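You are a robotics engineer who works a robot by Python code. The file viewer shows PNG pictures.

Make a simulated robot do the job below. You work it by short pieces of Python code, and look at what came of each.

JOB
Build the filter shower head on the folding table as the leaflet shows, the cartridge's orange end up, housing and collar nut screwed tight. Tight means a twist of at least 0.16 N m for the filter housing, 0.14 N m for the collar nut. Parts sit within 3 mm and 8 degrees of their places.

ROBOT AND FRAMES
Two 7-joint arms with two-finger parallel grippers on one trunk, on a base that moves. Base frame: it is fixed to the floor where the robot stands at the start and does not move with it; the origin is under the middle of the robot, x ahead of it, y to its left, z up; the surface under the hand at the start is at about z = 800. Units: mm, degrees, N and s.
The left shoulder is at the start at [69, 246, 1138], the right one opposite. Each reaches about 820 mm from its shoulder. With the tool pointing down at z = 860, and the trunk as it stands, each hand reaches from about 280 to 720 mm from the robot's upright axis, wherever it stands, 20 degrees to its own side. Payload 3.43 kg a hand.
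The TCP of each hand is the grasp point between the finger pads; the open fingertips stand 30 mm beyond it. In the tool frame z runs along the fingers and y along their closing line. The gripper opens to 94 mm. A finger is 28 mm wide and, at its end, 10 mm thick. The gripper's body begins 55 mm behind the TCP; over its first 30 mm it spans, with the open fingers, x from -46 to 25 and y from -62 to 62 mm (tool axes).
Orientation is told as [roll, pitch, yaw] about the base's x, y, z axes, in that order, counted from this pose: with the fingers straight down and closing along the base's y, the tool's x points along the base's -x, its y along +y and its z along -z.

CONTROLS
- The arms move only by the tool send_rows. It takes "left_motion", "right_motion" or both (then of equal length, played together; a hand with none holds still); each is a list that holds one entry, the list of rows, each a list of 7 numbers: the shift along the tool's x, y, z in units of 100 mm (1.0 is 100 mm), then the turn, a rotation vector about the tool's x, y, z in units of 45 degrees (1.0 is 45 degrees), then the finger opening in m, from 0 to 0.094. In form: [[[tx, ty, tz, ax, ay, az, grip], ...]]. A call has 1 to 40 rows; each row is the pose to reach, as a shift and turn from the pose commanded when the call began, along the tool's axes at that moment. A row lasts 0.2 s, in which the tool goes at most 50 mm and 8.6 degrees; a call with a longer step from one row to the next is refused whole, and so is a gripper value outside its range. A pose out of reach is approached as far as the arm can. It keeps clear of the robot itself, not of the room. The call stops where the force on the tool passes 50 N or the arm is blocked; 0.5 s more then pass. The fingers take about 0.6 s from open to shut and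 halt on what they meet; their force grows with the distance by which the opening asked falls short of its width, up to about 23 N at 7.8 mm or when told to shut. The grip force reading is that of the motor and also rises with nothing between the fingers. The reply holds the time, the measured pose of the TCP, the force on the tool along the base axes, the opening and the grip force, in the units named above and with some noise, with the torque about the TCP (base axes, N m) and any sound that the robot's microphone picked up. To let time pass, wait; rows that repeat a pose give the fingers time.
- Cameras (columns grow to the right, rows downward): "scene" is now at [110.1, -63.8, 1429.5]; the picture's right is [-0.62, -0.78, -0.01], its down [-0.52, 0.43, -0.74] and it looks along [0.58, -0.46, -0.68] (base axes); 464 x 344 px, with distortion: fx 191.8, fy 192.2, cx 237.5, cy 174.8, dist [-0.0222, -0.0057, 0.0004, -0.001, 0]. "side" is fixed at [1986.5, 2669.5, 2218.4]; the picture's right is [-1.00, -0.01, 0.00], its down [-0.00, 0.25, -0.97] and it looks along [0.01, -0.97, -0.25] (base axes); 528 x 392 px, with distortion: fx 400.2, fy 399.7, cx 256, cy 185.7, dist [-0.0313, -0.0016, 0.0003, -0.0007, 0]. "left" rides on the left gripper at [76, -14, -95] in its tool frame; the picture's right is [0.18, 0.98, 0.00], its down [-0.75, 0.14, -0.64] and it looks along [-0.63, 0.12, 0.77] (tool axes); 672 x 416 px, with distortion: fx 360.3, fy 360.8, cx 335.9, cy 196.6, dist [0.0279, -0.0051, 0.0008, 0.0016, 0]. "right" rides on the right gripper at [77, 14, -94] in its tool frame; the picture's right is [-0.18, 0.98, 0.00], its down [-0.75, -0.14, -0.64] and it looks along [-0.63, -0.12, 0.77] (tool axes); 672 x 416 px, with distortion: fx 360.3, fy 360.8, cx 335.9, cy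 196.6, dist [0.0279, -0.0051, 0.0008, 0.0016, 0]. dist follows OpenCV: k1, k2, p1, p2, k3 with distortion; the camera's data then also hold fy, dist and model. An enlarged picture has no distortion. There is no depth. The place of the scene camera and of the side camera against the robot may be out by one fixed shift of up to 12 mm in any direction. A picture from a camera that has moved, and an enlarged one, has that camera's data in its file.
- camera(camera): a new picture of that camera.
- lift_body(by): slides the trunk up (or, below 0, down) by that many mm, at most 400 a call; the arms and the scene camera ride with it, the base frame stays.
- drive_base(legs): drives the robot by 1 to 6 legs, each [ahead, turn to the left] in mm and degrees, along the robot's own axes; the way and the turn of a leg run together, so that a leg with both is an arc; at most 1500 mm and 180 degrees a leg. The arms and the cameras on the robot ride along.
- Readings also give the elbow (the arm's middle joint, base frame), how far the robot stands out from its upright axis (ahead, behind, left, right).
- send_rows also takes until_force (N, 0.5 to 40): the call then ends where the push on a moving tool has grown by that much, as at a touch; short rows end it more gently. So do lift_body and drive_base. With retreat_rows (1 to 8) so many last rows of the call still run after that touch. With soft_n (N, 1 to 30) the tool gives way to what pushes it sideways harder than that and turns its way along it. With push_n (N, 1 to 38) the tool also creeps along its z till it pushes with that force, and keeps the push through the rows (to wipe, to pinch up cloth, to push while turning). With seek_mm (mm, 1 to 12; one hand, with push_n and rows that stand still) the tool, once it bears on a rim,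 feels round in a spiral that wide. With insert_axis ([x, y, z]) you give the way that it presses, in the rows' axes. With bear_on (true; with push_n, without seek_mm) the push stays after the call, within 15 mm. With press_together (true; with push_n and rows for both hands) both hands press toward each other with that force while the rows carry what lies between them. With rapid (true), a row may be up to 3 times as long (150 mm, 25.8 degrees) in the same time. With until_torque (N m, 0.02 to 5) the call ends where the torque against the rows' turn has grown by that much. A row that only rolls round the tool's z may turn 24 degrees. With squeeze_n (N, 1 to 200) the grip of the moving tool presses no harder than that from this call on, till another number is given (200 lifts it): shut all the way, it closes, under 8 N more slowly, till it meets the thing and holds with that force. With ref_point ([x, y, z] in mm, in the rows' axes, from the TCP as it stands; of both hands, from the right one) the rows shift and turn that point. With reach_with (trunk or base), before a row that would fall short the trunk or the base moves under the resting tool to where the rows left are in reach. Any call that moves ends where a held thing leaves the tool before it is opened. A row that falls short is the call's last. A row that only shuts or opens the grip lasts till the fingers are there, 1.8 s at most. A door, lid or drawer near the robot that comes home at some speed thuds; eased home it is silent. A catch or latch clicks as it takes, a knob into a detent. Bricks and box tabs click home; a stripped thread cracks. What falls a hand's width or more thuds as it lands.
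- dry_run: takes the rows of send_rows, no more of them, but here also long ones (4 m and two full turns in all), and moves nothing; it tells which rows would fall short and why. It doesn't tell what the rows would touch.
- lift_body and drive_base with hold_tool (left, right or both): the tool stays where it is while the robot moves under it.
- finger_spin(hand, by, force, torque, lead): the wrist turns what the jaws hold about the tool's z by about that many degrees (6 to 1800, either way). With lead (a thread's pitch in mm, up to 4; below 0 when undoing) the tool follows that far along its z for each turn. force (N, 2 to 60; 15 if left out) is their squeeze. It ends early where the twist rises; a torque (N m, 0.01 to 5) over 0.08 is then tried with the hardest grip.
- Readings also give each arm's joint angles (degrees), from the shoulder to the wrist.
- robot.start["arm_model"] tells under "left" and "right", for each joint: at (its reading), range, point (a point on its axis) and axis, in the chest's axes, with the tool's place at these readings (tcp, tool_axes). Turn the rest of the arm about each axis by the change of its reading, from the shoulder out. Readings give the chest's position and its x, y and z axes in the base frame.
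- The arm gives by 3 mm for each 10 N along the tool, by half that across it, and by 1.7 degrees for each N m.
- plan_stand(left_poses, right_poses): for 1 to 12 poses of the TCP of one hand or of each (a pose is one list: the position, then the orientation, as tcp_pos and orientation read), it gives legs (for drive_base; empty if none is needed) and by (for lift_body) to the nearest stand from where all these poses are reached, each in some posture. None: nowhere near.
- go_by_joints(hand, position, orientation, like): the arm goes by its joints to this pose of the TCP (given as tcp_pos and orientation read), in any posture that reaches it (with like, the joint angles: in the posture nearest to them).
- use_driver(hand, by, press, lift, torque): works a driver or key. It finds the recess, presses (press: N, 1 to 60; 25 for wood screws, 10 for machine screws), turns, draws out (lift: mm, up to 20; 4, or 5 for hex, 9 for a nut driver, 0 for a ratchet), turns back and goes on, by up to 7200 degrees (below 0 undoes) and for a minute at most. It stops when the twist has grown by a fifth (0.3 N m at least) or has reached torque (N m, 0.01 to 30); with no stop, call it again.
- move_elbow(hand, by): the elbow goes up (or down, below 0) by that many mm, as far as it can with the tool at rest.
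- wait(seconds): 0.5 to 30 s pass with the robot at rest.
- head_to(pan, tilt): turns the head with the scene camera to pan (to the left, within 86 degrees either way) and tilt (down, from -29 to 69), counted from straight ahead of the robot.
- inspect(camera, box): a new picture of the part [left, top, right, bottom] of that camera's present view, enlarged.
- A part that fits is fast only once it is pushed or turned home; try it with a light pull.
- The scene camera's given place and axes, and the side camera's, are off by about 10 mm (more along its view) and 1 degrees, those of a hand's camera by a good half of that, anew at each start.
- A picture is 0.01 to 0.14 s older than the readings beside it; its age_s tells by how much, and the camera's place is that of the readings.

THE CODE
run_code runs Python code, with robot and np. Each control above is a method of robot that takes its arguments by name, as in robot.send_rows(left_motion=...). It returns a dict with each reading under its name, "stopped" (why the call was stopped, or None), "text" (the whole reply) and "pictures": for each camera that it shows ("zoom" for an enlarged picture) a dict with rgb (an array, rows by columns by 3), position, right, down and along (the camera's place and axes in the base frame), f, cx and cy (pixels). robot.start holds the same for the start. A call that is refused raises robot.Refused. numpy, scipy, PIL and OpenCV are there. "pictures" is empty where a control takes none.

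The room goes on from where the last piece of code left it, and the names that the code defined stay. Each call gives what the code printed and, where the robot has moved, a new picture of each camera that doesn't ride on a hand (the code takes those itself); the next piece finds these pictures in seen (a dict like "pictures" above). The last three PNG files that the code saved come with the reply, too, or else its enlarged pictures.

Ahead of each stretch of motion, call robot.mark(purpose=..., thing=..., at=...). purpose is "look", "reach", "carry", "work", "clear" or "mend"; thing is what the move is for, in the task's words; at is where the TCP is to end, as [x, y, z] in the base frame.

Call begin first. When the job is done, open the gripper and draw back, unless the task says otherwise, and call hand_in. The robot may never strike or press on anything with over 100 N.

Request:
begin()

```text
The code runs in /workdir/runs/start0.
clock: 0.0
left_tcp_pos: [460.6, -46.4, 1053.9]
left_orientation: [0.0, -0.1, 0.0]
left_wrist_force: [0.2, 0.1, -0.3]
left_torque: [0.02, -0.03, 0.0]
left_opening: 94.1
left_finger_force: 0.0
left_joint angles: [125.7, 3.9, 63.7, 81.8, 103.3, 91.3, -143.1]
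left_elbow: [315.7, 239.0, 1298.5]
right_tcp_pos: [403.8, -423.7, 1091.5]
right_orientation: [0.2, -0.1, 0.0]
right_wrist_force: [-0.5, -0.5, 0.5]
right_torque: [0.0, 0.04, 0.01]
right_opening: 94.0
right_finger_force: 0.0
right_joint angles: [164.5, -3.3, -32.3, 108.2, 32.3, -72.4, -16.5]
right_elbow: [173.2, -246.6, 1410.5]
trunk travel left (down, up): [-718.0, 122.0]
robot x, y, heading: [-1.4, -0.8, 0.1]
stands out: [519.0, 275.0, 314.0, 486.0]
chest position: [-16.5, 0.3, 1140.1]
chest axes: [[0.9999, 0.0021, 0.0137], [-0.0021, 1.0, 0.0], [-0.0137, 0.0, 0.9999]]
head pan, tilt: [-38.8, 43.2]
at 0 s; pictures: scene, side
```

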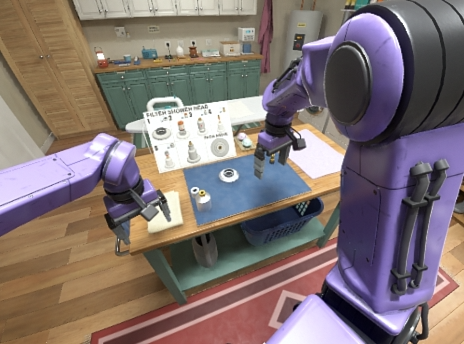

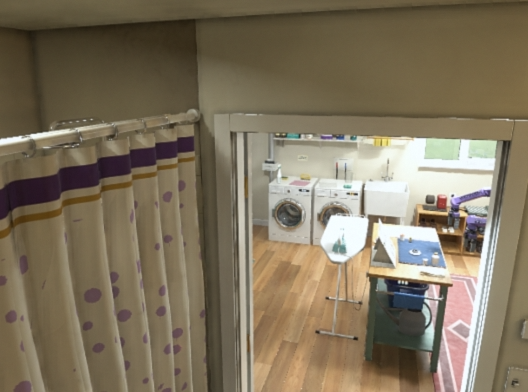

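```python
from PIL import Image
import json
def save(p,name): Image.fromarray(p['rgb']).save(name)
r=robot.inspect(camera='scene',box=[140,95,245,175]); save(r['pictures']['zoom'],'a.png'); print(r['text'])
z=r['pictures']['zoom']; print({k:v for k,v in z.items() if k!='rgb'}, z['rgb'].shape)
r=robot.inspect(camera='scene',box=[175,145,275,220]); save(r['pictures']['zoom'],'b.png')
print(robot.start.keys())
print(robot.start['arm_model'])
```

```text
4.32 times; it has an f, cx and cy of its own
{'position': array([ 110.1,  -63.8, 1429.5]), 'right': array([-0.6246, -0.7809, -0.0086]), 'down': array([-0.5249,  0.4279, -0.7358]), 'along': array([ 0.5782, -0.4551, -0.6772]), 'f': 827.7, 'cx': 427.9, 'cy': 347.1, 'age_s': 0.049} (348, 464, 3)
dict_keys(['stopped', 'text', 'clock', 'left_tcp_pos', 'left_orientation', 'left_wrist_force', 'left_torque', 'left_opening', 'left_finger_force', 'left_joint angles', 'left_elbow', 'right_tcp_pos', 'right_orientation', 'right_wrist_force', 'right_torque', 'right_opening', 'right_finger_force', 'right_joint angles', 'right_elbow', 'trunk travel left (down, up)', 'robot x, y, heading', 'stands out', 'chest position', 'chest axes', 'head pan, tilt', 'pictures', 'arm_model'])
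{'left': {'at': [125.67, 3.91, 63.7, 81.77, 103.31, 91.35, -143.1], 'range': [[-66.0, 170.0], [-23.0, 147.0], [-147.0, 147.0], [2.0, 144.0], [-164.0, 164.0], [-164.0, 164.0], [-172.0, 172.0]], 'point': [[85.6, 177.1, -3.5], [85.6, 246.3, -3.5], [156.7, 252.2, 46.1], [331.5, 239.5, 152.0], [398.9, 151.6, 144.1], [493.9, -47.5, 88.7], [492.5, -47.5, 33.7]], 'axis': [[0.0, -1.0, 0.0], [-0.572, 0.0, 0.8203], [-0.8184, -0.0681, -0.5707], [0.488, 0.442, -0.7526], [-0.4176, 0.8754, 0.2434], [0.5343, 0.6907, 0.4872], [0.025, -0.0004, 0.9997]], 'slides': [False, False, False, False, False, False, False], 'tcp': [489.2, -47.5, -101.2], 'tool_axes': [[-0.9997, 0.003, 0.025], [0.003, 1.0, 0.0003], [-0.025, 0.0004, -0.9997]]}, 'right': {'at': [164.52, -3.35, -32.34, 108.19, 32.32, -72.38, -16.53], 'range': [[-66.0, 170.0], [-23.0, 147.0], [-147.0, 147.0], [2.0, 144.0], [-164.0, 164.0], [-164.0, 164.0], [-172.0, 172.0]], 'point': [[85.6, -177.1, -3.5], [85.6, -246.3, -3.5], [109.9, -241.2, 79.7], [190.8, -245.2, 267.8], [280.3, -304.8, 239.9], [437.6, -424.3, 127.2], [436.2, -424.2, 72.2]], 'axis': [[0.0, -1.0, 0.0], [0.96, 0.0, -0.2801], [0.2796, 0.0584, 0.9583], [0.4997, 0.8435, -0.1971], [0.6915, -0.5255, -0.4956], [-0.2613, -0.8286, -0.4952], [-0.025, 0.0017, -0.9997]], 'slides': [False, False, False, False, False, False, False], 'tcp': [432.9, -424.0, -62.8], 'tool_axes': [[-0.9997, 0.0028, 0.0251], [0.0029, 1.0, 0.0016], [-0.025, 0.0017, -0.9997]]}}
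at 0 s; pictures: a.png, b.png
```

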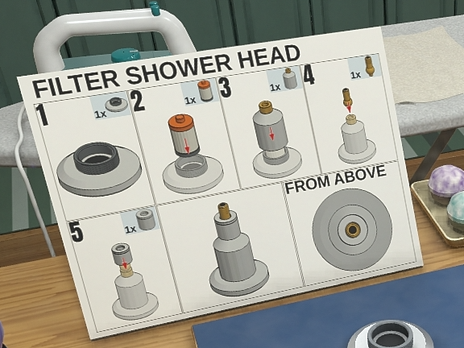

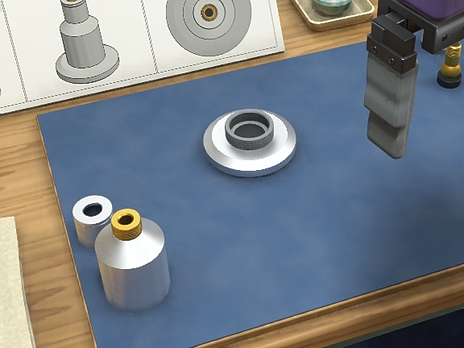

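```python
def zoom(cam,box,name=None):
    r=robot.inspect(camera=cam,box=box); z=r['pictures']['zoom']
    if name: save(z,name)
    return z
def cam(c,name=None):
    r=robot.camera(camera=c); z=r['pictures'][c]
    if name: save(z,name)
    return z
z1=zoom('scene',[145,105,195,145]); z2=zoom('scene',[185,102,235,142]); z3=zoom('scene',[153,133,203,173]); z4=zoom('scene',[190,128,240,168])
Image.fromarray(np.vstack([np.hstack([z1['rgb'],z2['rgb']]),np.hstack([z3['rgb'],z4['rgb']])])).resize((1392,int(z1['rgb'].shape[0]*3)),Image.LANCZOS).save('a.png')
L0=cam('left','b.png'); R0=cam('right','c.png')
print({k:v for k,v in L0.items() if k!='rgb'})
print({k:v for k,v in R0.items() if k!='rgb'})
```

```text
{'position': array([ 385.2,  -59.1, 1150.7]), 'right': array([-1.815e-01,  9.834e-01, -5.000e-04]), 'down': array([0.7525, 0.1392, 0.6438]), 'along': array([ 0.6332,  0.1165, -0.7652]), 'f': 360.3, 'cx': 335.9, 'cy': 196.6, 'fy': 360.8, 'dist': array([ 0.0279, -0.0051,  0.0008,  0.0016,  0.    ]), 'model': 'radial', 'age_s': 0.039}
{'position': array([ 325.1, -408.9, 1185.9]), 'right': array([0.1854, 0.9827, 0.0017]), 'down': array([ 0.7524, -0.143 ,  0.643 ]), 'along': array([ 0.6321, -0.1179, -0.7659]), 'f': 360.3, 'cx': 335.9, 'cy': 196.6, 'fy': 360.8, 'dist': array([ 0.0279, -0.0051,  0.0008,  0.0016,  0.    ]), 'model': 'radial', 'age_s': 0.032}
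at 0 s; pictures: a.png, b.png, c.png
```

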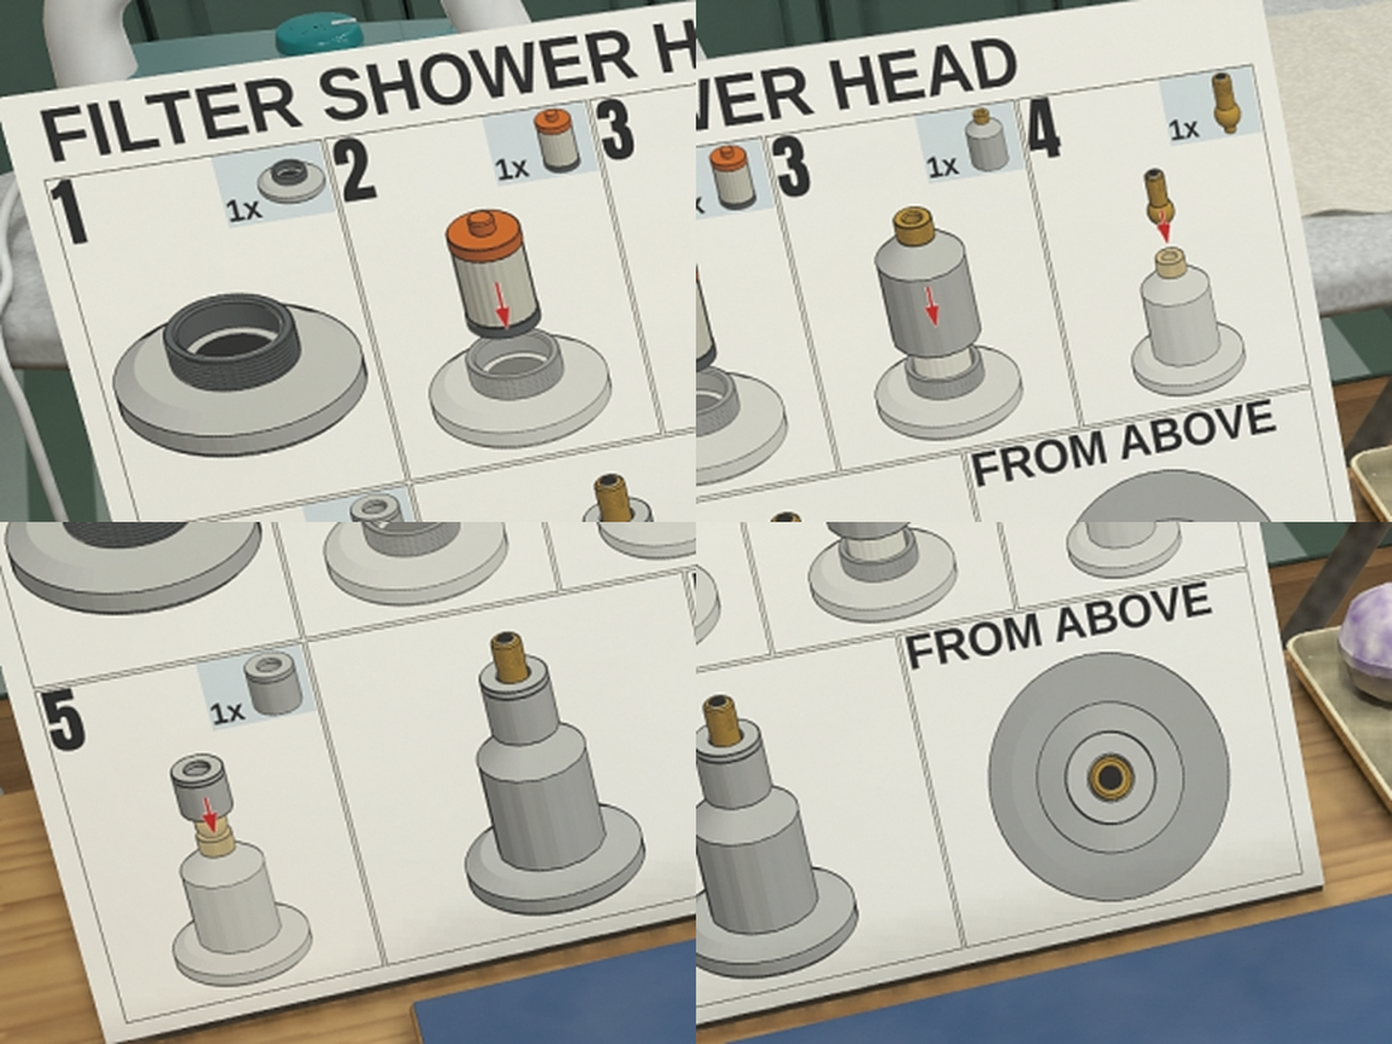

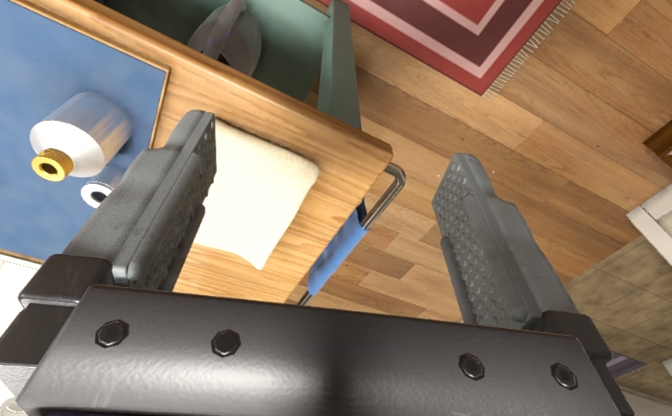

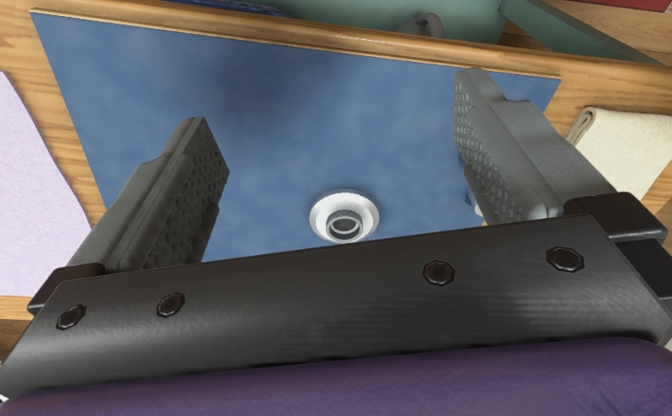

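```python
s1=zoom('side',[385,225,455,280],'a.png')
s2=zoom('scene',[245,135,305,185],'b.png')
s3=zoom('side',[340,170,500,330],'c.png')
```

```text
at 0 s; pictures: a.png, b.png, c.png
```

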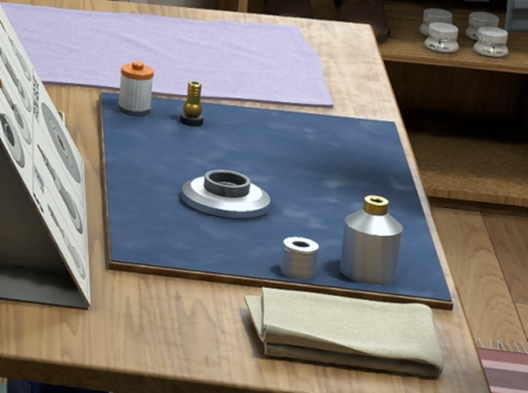

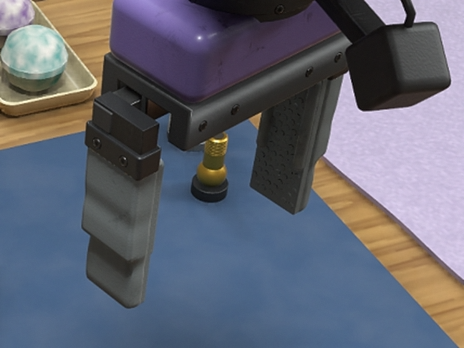

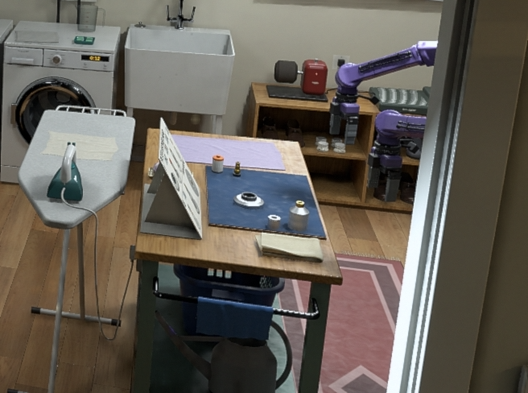

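```python
import cv2
from scipy.spatial.transform import Rotation as Rot
def ray(p,u,v):
    fx=p['f']; fy=p.get('fy',fx)
    if 'dist' in p and p['dist'] is not None:
        K=np.array([[fx,0,p['cx']],[0,fy,p['cy']],[0,0,1.]])
        x,y=cv2.undistortPoints(np.array([[[u,v]]],float),K,np.array(p['dist'],float)).ravel()
    else: x=(u-p['cx'])/fx; y=(v-p['cy'])/fy
    d=x*np.array(p['right'])+y*np.array(p['down'])+np.array(p['along'])
    return np.array(p['position'],float), d/np.linalg.norm(d)
def onz(p,u,v,z):
    o,d=ray(p,u,v); return o+d*(z-o[2])/d[2]
def proj(p,X):
    X=np.atleast_2d(X)-np.array(p['position']); 
    c=np.stack([X@np.array(p['right']),X@np.array(p['down']),X@np.array(p['along'])],1)
    fx=p['f']; fy=p.get('fy',fx)
    K=np.array([[fx,0,p['cx']],[0,fy,p['cy']],[0,0,1.]])
    D=np.array(p['dist'],float) if 'dist' in p else np.zeros(5)
    return cv2.projectPoints(c,np.zeros(3),np.zeros(3),K,D)[0].reshape(-1,2)
def tri(*rs):
    A=np.zeros((3,3));b=np.zeros(3)
    for o,d in rs:
        M=np.eye(3)-np.outer(d,d);A+=M;b+=M@o
    X=np.linalg.solve(A,b)
    return X,[np.linalg.norm(np.cross(X-o,d)) for o,d in rs]
np.set_printoptions(precision=2,suppress=True)
sf=zoom('scene',[209,160,249,190],'a.png')
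sh=zoom('scene',[181,181,225,214],'b.png')
sd=zoom('side',[395,228,425,250],'c.png')
for p in (sf,sh,sd): print({k:v for k,v in p.items() if k!='rgb'})
```

```text
{'position': array([ 110.1,  -63.8, 1429.5]), 'right': array([-0.62, -0.78, -0.01]), 'down': array([-0.52,  0.43, -0.74]), 'along': array([ 0.58, -0.46, -0.68]), 'f': 2225.3, 'cx': 330.3, 'cy': 171.7, 'age_s': 0.049}
{'position': array([ 110.1,  -63.8, 1429.5]), 'right': array([-0.62, -0.78, -0.01]), 'down': array([-0.52,  0.43, -0.74]), 'along': array([ 0.58, -0.46, -0.68]), 'f': 2017.4, 'cx': 594.9, 'cy': -65.0, 'age_s': 0.049}
{'position': array([1986.5, 2669.5, 2218.4]), 'right': array([-1.  , -0.01,  0.  ]), 'down': array([-0.  ,  0.25, -0.97]), 'along': array([ 0.01, -0.97, -0.25]), 'f': 5904.8, 'cx': -2022.6, 'cy': -595.7, 'age_s': 0.057}
at 0 s; pictures: a.png, b.png, c.png
```

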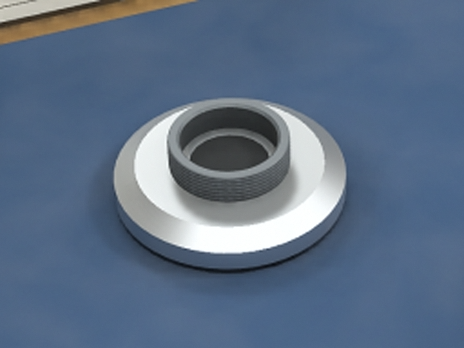

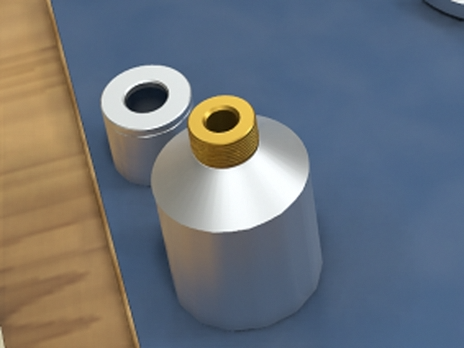

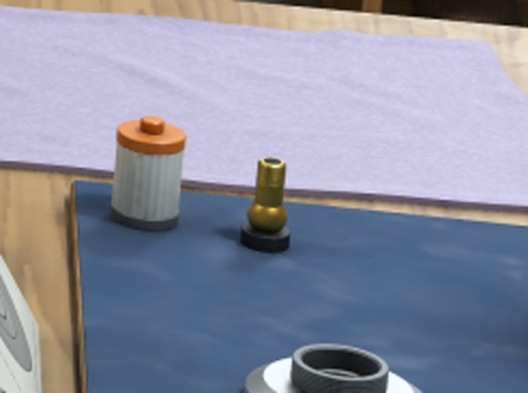

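```python
rf=zoom('right',[289,180,401,249],'a.png')
lh=zoom('left',[0,85,200,215],'b.png')
sd2=zoom('side',[405,244,445,274],'c.png')
for p in (rf,lh,sd2): print({k:v for k,v in p.items() if k!='rgb'})
```

```text
{'position': array([ 325.1, -408.9, 1185.9]), 'right': array([0.19, 0.98, 0.  ]), 'down': array([ 0.75, -0.14,  0.64]), 'along': array([ 0.63, -0.12, -0.77]), 'f': 2163.4, 'cx': 281.6, 'cy': 100.7, 'age_s': 0.032}
{'position': array([ 385.2,  -59.1, 1150.7]), 'right': array([-0.18,  0.98, -0.  ]), 'down': array([0.75, 0.14, 0.64]), 'along': array([ 0.63,  0.12, -0.77]), 'f': 1159.5, 'cx': 1086.1, 'cy': 357.1, 'age_s': 0.039}
{'position': array([1986.5, 2669.5, 2218.4]), 'right': array([-1.  , -0.01,  0.  ]), 'down': array([-0.  ,  0.25, -0.97]), 'along': array([ 0.01, -0.97, -0.25]), 'f': 5145.7, 'cx': -1926.7, 'cy': -754.3, 'age_s': 0.057}
at 0 s; pictures: a.png, b.png, c.png
```

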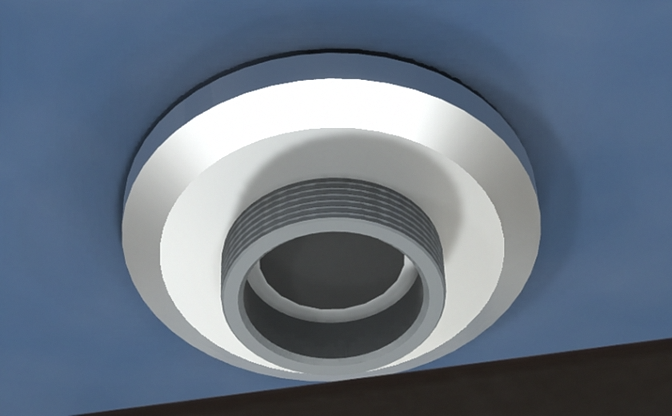

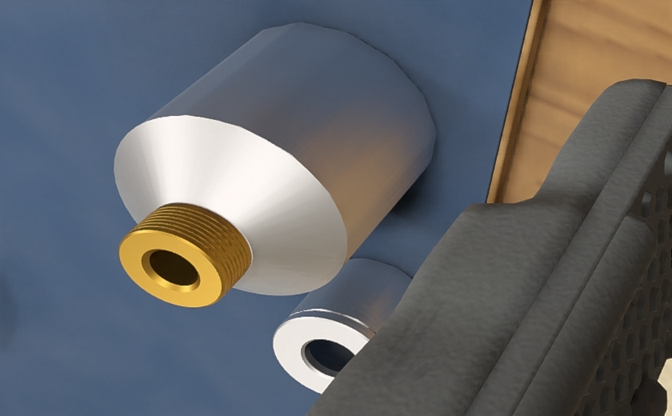

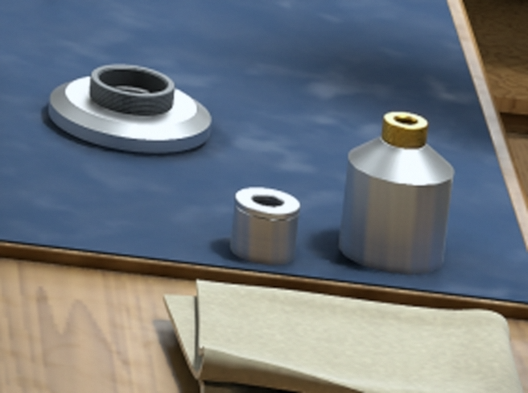

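```python
print('face top', tri(ray(sf,229,138),ray(rf,333,295)), tri(ray(sf,229,138),ray(rf,333,295),ray(sd2,133,80)))
print('housing top', tri(ray(sh,221,119),ray(lh,171,267)), tri(ray(sh,221,119),ray(lh,171,267),ray(sd2,406,120)))
print('nut top', tri(ray(sh,146,96),ray(lh,333,360)), tri(ray(sh,146,96),ray(lh,333,360),ray(sd2,268,200)))
print('ball', tri(ray(s2,211,175),ray(sd,267,216)))
print('mat corner scene', onz(seen['scene'] if 'seen' in dir() and seen else robot.start['pictures']['scene'],197,225,805))
S0=robot.start['pictures']['scene']
for uv in [(197,225),(183,168),(311,189)]: print(onz(S0,*uv,805))
print(onz(R0,31,11,805),onz(R0,561,79,805),onz(L0,167,70,805))
print(tri(ray(R0,561,79),ray(L0,167,70)))
for z in (800,805,810):
  print('cart base',onz(sd,145,217,z),'stand',onz(sd,265,242,z),onz(s2,209,193,z), 'hous',onz(sd2,391,255,z),'nut',onz(sd2,263,253,z))
```

```text
face top (array([ 692.12, -464.91,  808.1 ]), [np.float64(6.146700684539026), np.float64(6.146700684539201)]) (array([ 662.3 , -453.4 ,  839.76]), [np.float64(10.453951827771146), np.float64(8.916221142624334), np.float64(2.9202307285999094)])
housing top (array([ 591.63, -261.54,  896.26]), [np.float64(13.330811644514686), np.float64(13.33081164451462)]) (array([ 579.81, -253.45,  907.54]), [np.float64(12.387623145792764), np.float64(14.870643824813357), np.float64(3.5178333979691105)])
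nut top (array([ 660.72, -259.44,  851.59]), [np.float64(14.098308318173643), np.float64(14.098308318173933)]) (array([ 656.66, -256.71,  853.48]), [np.float64(12.790432378436082), np.float64(15.569977343447697), np.float64(3.9819588440008333)])
ball (array([ 610.84, -687.16,  825.23]), [np.float64(9.835865730126617), np.float64(9.835865730126958)])
mat corner scene [ 522.35 -191.89  805.  ]
[ 522.35 -191.89  805.  ]
[ 855.73 -302.71  805.  ]
[ 363.97 -678.93  805.  ]
[ 358.97 -709.97  805.  ] [ 522.64 -199.99  805.  ] [ 544.28 -195.51  805.  ]
(array([ 536.13, -195.38,  799.8 ]), [np.float64(9.5970264650877), np.float64(9.597026465087817)])
cart base [ 658.44 -769.89  800.  ] stand [ 598.42 -730.32  800.  ] [ 607.13 -683.15  800.  ] hous [ 560.92 -283.96  800.  ] nut [ 639.55 -286.28  800.  ]
cart base [ 663.12 -757.76  805.  ] stand [ 603.31 -718.33  805.  ] [ 603.19 -678.23  805.  ] hous [ 565.94 -273.55  805.  ] nut [ 644.3  -275.86  805.  ]
cart base [ 667.8  -745.64  810.  ] stand [ 608.2  -706.35  810.  ] [ 599.24 -673.31  810.  ] hous [ 570.97 -263.14  810.  ] nut [ 649.04 -265.44  810.  ]
at 0 s; pictures: none, as the robot has not moved
```

```python
t1=zoom('scene',[110,170,350,330],'a.png')
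t2=zoom('side',[350,260,480,380],'b.png')
t3=zoom('scene',[200,200,400,344],'c.png')
print(robot.plan_stand(left_poses=[[575,-260,860,0,0,-18],[650,-262,840,0,0,-18],[670,-460,860,0,0,-18],[670,-460,1020,0,0,-18]],right_poses=[[660,-740,860,0,0,-18],[605,-695,850,0,0,-18],[670,-460,860,0,0,-18],[670,-460,1000,0,0,-18]]))
```

```text
{'stopped': None, 'text': 'legs: None\nby: None', 'legs': None, 'by': None, 'pictures': {}}
at 0 s; pictures: scene, side, a.png, b.png, c.png
```

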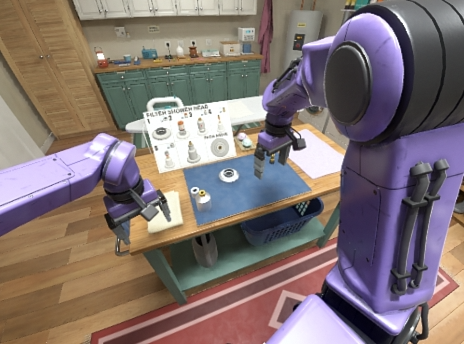

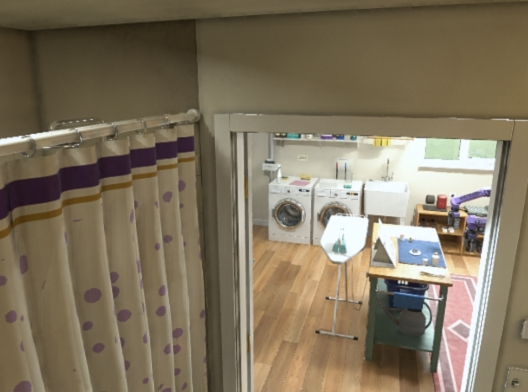

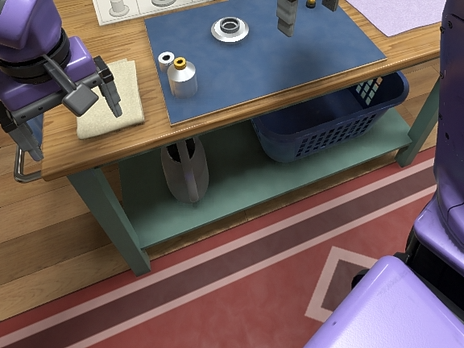

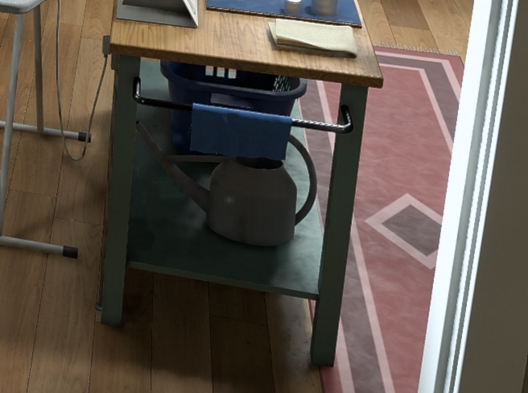

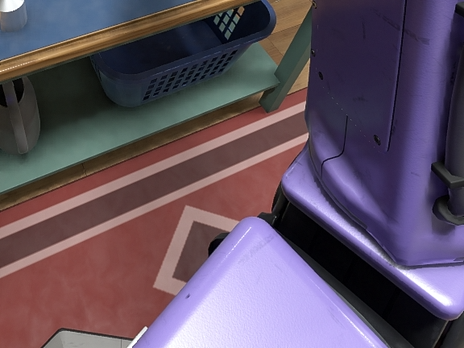

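```python
print('table edge',onz(t1,43,176,797),onz(t1,440,53,797))
print('legs',onz(t1,137,277,0),onz(t1,151,272,0),onz(t1,403,167,0),onz(t1,410,164,0))
print('L table corner',onz(L0,392,150,795),onz(L0,100,0,795))
print('R table edge',onz(R0,160,0,795),onz(R0,671,65,795))
for z in (150,250,350): print('base corner',onz(t3,62,329,z),onz(t3,130,338,z),onz(t3,43,346,z))
for z in (1200,1250): print('chest corner',onz(t3,252,217,z))
P=dict(h=[575,-260,860,0,0,-18],n=[650,-262,840,0,0,-18],f=[670,-460,860,0,0,-18],fh=[670,-460,1000,0,0,-18],c=[660,-740,860,0,0,-18],b=[605,-695,850,0,0,-18])
for l,r_ in [('h n f',''),('','c b f'),('','f'),('f',''),('f','f'),('h n f','b f'),('','h n f c b'),('','h n f')]:
    kw={}
    if l: kw['left_poses']=[P[k] for k in l.split()]
    if r_: kw['right_poses']=[P[k] for k in r_.split()]
    print(l,'|',r_,robot.plan_stand(**kw)['text'].replace('\n',' '))
```

```text
table edge [575.13  41.13 797.  ] [ 287.97 -796.49  797.  ]
legs [599.72  29.95   0.  ] [583.1  -13.59   0.  ] [ 263.62 -999.93    0.  ] [  252.96 -1033.79     0.  ]
L table corner [598.16  46.3  795.  ] [ 495.92 -249.34  795.  ]
R table edge [ 373.01 -590.09  795.  ] [534.23 -84.78 795.  ]
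base corner [244.26 -92.82 150.  ] [ 137.14 -202.48  150.  ] [247.91 -43.25 150.  ]
base corner [233.78 -90.55 250.  ] [ 135.03 -191.64  250.  ] [237.14 -44.85 250.  ]
base corner [223.29 -88.29 350.  ] [ 132.92 -180.8   350.  ] [226.37 -46.46 350.  ]
chest corner [ 109.82 -162.8  1200.  ]
chest corner [ 109.88 -141.23 1250.  ]
h n f |  legs: [[0.0, -68.2], [403.9, 0.0], [0.0, 53.2]] by: 0.0
 | c b f legs: [[0.0, -33.7], [270.4, 0.0], [0.0, 33.7]] by: 0.0
 | f legs: [[0.0, -26.6], [167.7, 0.0], [0.0, 26.6]] by: 0.0
f |  legs: [[0.0, -68.2], [403.9, 0.0], [0.0, 53.2]] by: 0.0
f | f legs: [[0.0, -45.0], [318.2, 0.0], [0.0, 30.0]] by: 100.0
h n f | b f legs: [[0.0, -45.0], [318.2, 0.0], [0.0, 30.0]] by: 100.0
 | h n f c b legs: [[0.0, -45.0], [318.2, 0.0], [0.0, 45.0]] by: 100.0
 | h n f legs: [[0.0, -26.6], [167.7, 0.0], [0.0, 26.6]] by: 0.0
at 0 s; pictures: scene, side
```

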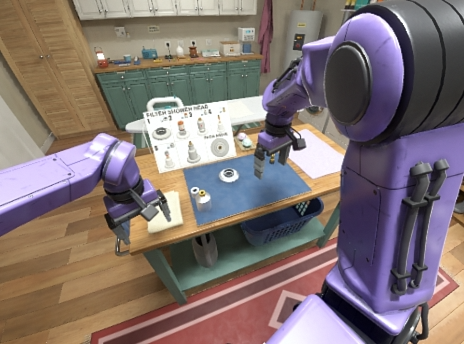

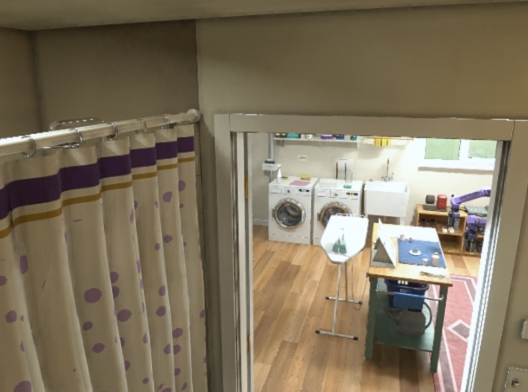

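```python
LOG=[]
def show(r,keys=None):
    print('stopped:',r.get('stopped'))
    print(r['text'])
start=robot.start
robot.mark(purpose='reach',thing='filter cartridge',at=[400,-836,1091])
r=robot.drive_base(legs=[[0,-61.2],[342,0],[0,41.2]])
show(r)
robot.mark(purpose='look',thing='shower head parts',at=[float(x) for x in r['right_tcp_pos']])
r=robot.head_to(pan=-3,tilt=50); ST=r
show(r)
```

```text
stopped: None
clock: 7.2
left_tcp_pos: [582.0, -506.0, 1054.0]
left_orientation: [-0.1, -0.1, -20.6]
left_wrist_force: [-0.5, 0.5, 0.3]
left_torque: [-0.03, 0.0, 0.0]
left_opening: 94.1
left_finger_force: 0.1
left_joint angles: [127.0, 5.0, 64.5, 85.2, 103.1, 90.4, -140.4]
left_elbow: [540.7, -181.4, 1303.7]
right_tcp_pos: [396.1, -839.7, 1092.0]
right_orientation: [0.1, -0.1, -20.6]
right_wrist_force: [0.3, 0.2, -0.3]
right_torque: [0.02, -0.02, 0.03]
right_opening: 94.0
right_finger_force: 0.0
right_joint angles: [167.2, -3.9, -33.1, 111.1, 31.7, -71.3, -17.9]
right_elbow: [229.5, -582.9, 1413.1]
trunk travel left (down, up): [-718.0, 122.0]
robot x, y, heading: [167.9, -296.7, -20.6]
stands out: [522.0, 272.0, 315.0, 486.0]
chest position: [164.9, -300.0, 1142.7]
chest axes: [[0.9369, -0.3497, -0.0002], [0.3497, 0.9369, -0.0003], [0.0003, 0.0002, 1.0]]
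head pan, tilt: [-38.8, 43.2]
stopped: None
clock: 8.7
left_tcp_pos: [581.7, -506.5, 1054.2]
left_orientation: [-0.1, -0.1, -20.6]
left_wrist_force: [0.5, 0.3, 1.0]
left_torque: [0.06, 0.02, -0.06]
left_opening: 94.1
left_finger_force: 0.2
left_joint angles: [127.0, 5.0, 64.6, 85.2, 103.1, 90.4, -140.4]
left_elbow: [540.4, -180.0, 1301.5]
right_tcp_pos: [395.9, -840.1, 1091.8]
right_orientation: [0.1, -0.1, -20.6]
right_wrist_force: [-0.2, 0.2, 0.3]
right_torque: [0.01, 0.01, 0.01]
right_opening: 94.0
right_finger_force: 0.1
right_joint angles: [167.1, -4.0, -33.1, 111.1, 31.7, -71.3, -17.9]
right_elbow: [229.5, -582.9, 1413.1]
trunk travel left (down, up): [-718.0, 122.0]
robot x, y, heading: [167.9, -296.6, -20.6]
stands out: [522.0, 272.0, 315.0, 487.0]
chest position: [164.7, -300.4, 1142.7]
chest axes: [[0.9368, -0.3498, -0.0002], [0.3498, 0.9368, 0.0002], [0.0001, -0.0002, 1.0]]
head pan, tilt: [-3.1, 50.0]
at 9 s; pictures: scene, side
```

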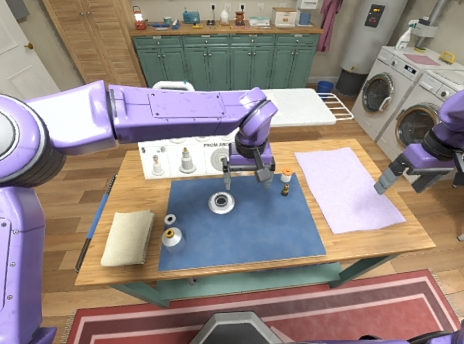

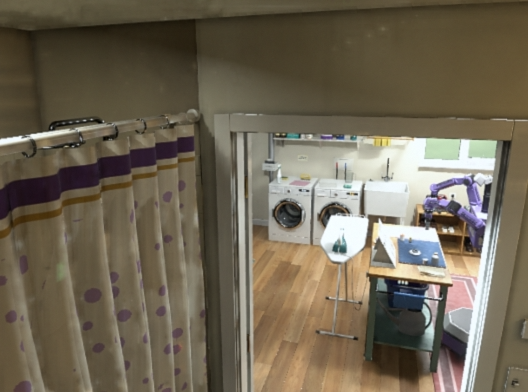

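```python
S1=seen['scene']
L1=cam('left','a.png'); R1=cam('right','b.png')
sc1=zoom('scene',[265,166,307,198],'c.png')
```

```text
at 9 s; pictures: a.png, b.png, c.png
```

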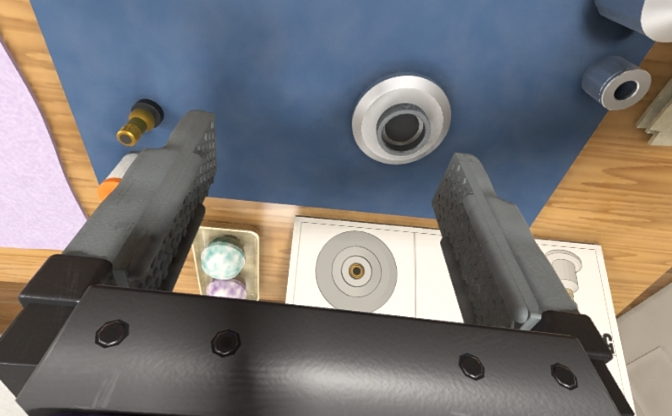

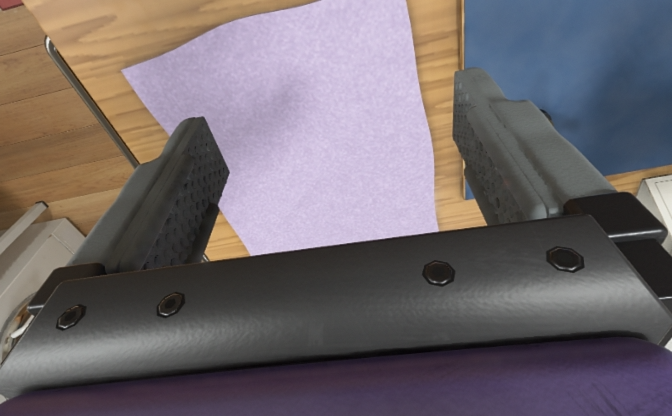

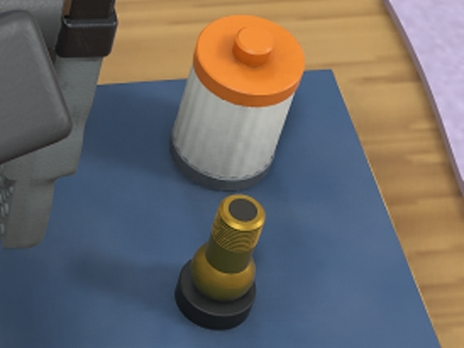

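```python
RD=np.diag([-1.,1,-1])
def Rof(o): return Rot.from_euler('xyz',o,degrees=True).as_matrix()@RD
def pose(st,h): return np.array(st[h+'_tcp_pos'],float),Rof(st[h+'_orientation'])
for h,P_ in (('left',L1),('right',R1)):
    p,R=pose(ST,h)
    pts=np.array([[x,y,30] for y in (-47,47) for x in (-14,14)])
    print(h,proj(P_,p+pts@R.T))
    print(R.T@(P_['position']-p),R.T@P_['right'],R.T@P_['down'],R.T@P_['along'])
lfa=zoom('left',[140,95,260,215]); lfb=zoom('left',[410,135,530,255])
rfa=zoom('right',[150,105,270,225]); rfb=zoom('right',[425,55,545,175])
print(lfa['rgb'].shape)
Image.fromarray(np.hstack([lfa['rgb'],lfb['rgb']])).save('a.png')
Image.fromarray(np.hstack([rfa['rgb'],rfb['rgb']])).save('b.png')
lf1=zoom('left',[325,70,480,168],'c.png')
r=robot.camera(camera='left'); print(r.keys(), r['text'])
```

```text
left [[219.34 155.56]
 [217.52  91.88]
 [435.56 187.6 ]
 [461.13 132.9 ]]
[ 76.26 -15.11 -95.31] [ 0.18  0.98 -0.  ] [-0.75  0.14 -0.64] [-0.63  0.12  0.77]
right [[238.42 192.94]
 [213.18 139.14]
 [454.5  160.43]
 [456.43  97.47]]
[ 78.19  14.51 -94.11] [-0.18  0.98  0.  ] [-0.75 -0.14 -0.64] [-0.63 -0.12  0.77]
(416, 672, 3)
dict_keys(['stopped', 'text', 'taken', 'pictures']) taken
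at 9 s; pictures: a.png, b.png, c.png
```

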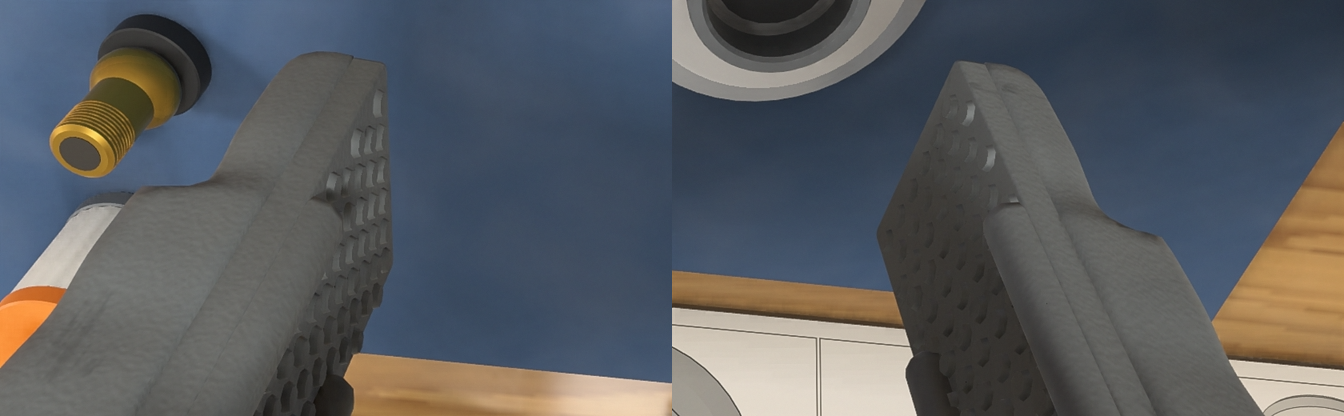

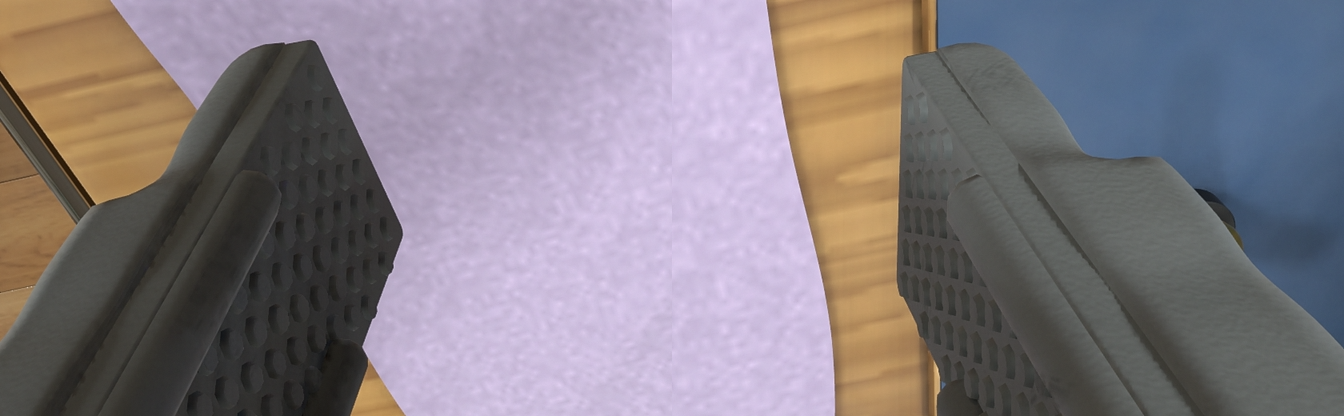

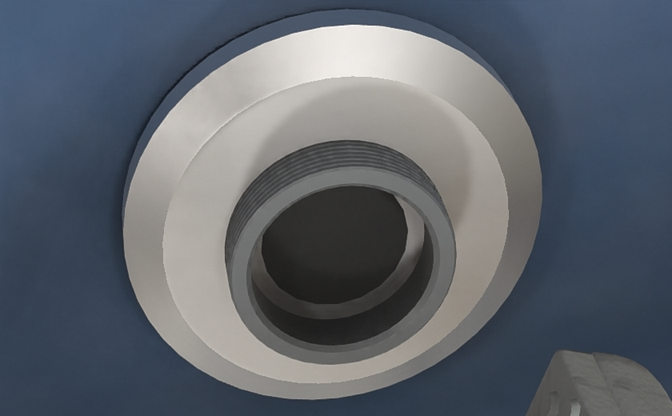

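```python
from scipy.optimize import least_squares
from scipy.ndimage import map_coordinates, gaussian_filter
sf1=zoom('scene',[201,188,241,218]); sh1=zoom('scene',[148,210,198,252]); 
lb1=zoom('left',[90,88,202,157]); ln1=zoom('left',[560,48,672,118])
Image.fromarray(np.hstack([sf1['rgb'],sh1['rgb']])).save('a.png')
Image.fromarray(np.hstack([lb1['rgb'],ln1['rgb']])).save('b.png')
lga=zoom('left',[70,270,260,370]); lgb=zoom('left',[430,310,620,410])
rga=zoom('right',[30,255,220,355]); rgb_=zoom('right',[415,200,605,300])
Image.fromarray(np.vstack([np.hstack([lga['rgb'],lgb['rgb']]),np.hstack([rga['rgb'],rgb_['rgb']])])).save('c.png')
```

```text
at 9 s; pictures: a.png, b.png, c.png
```

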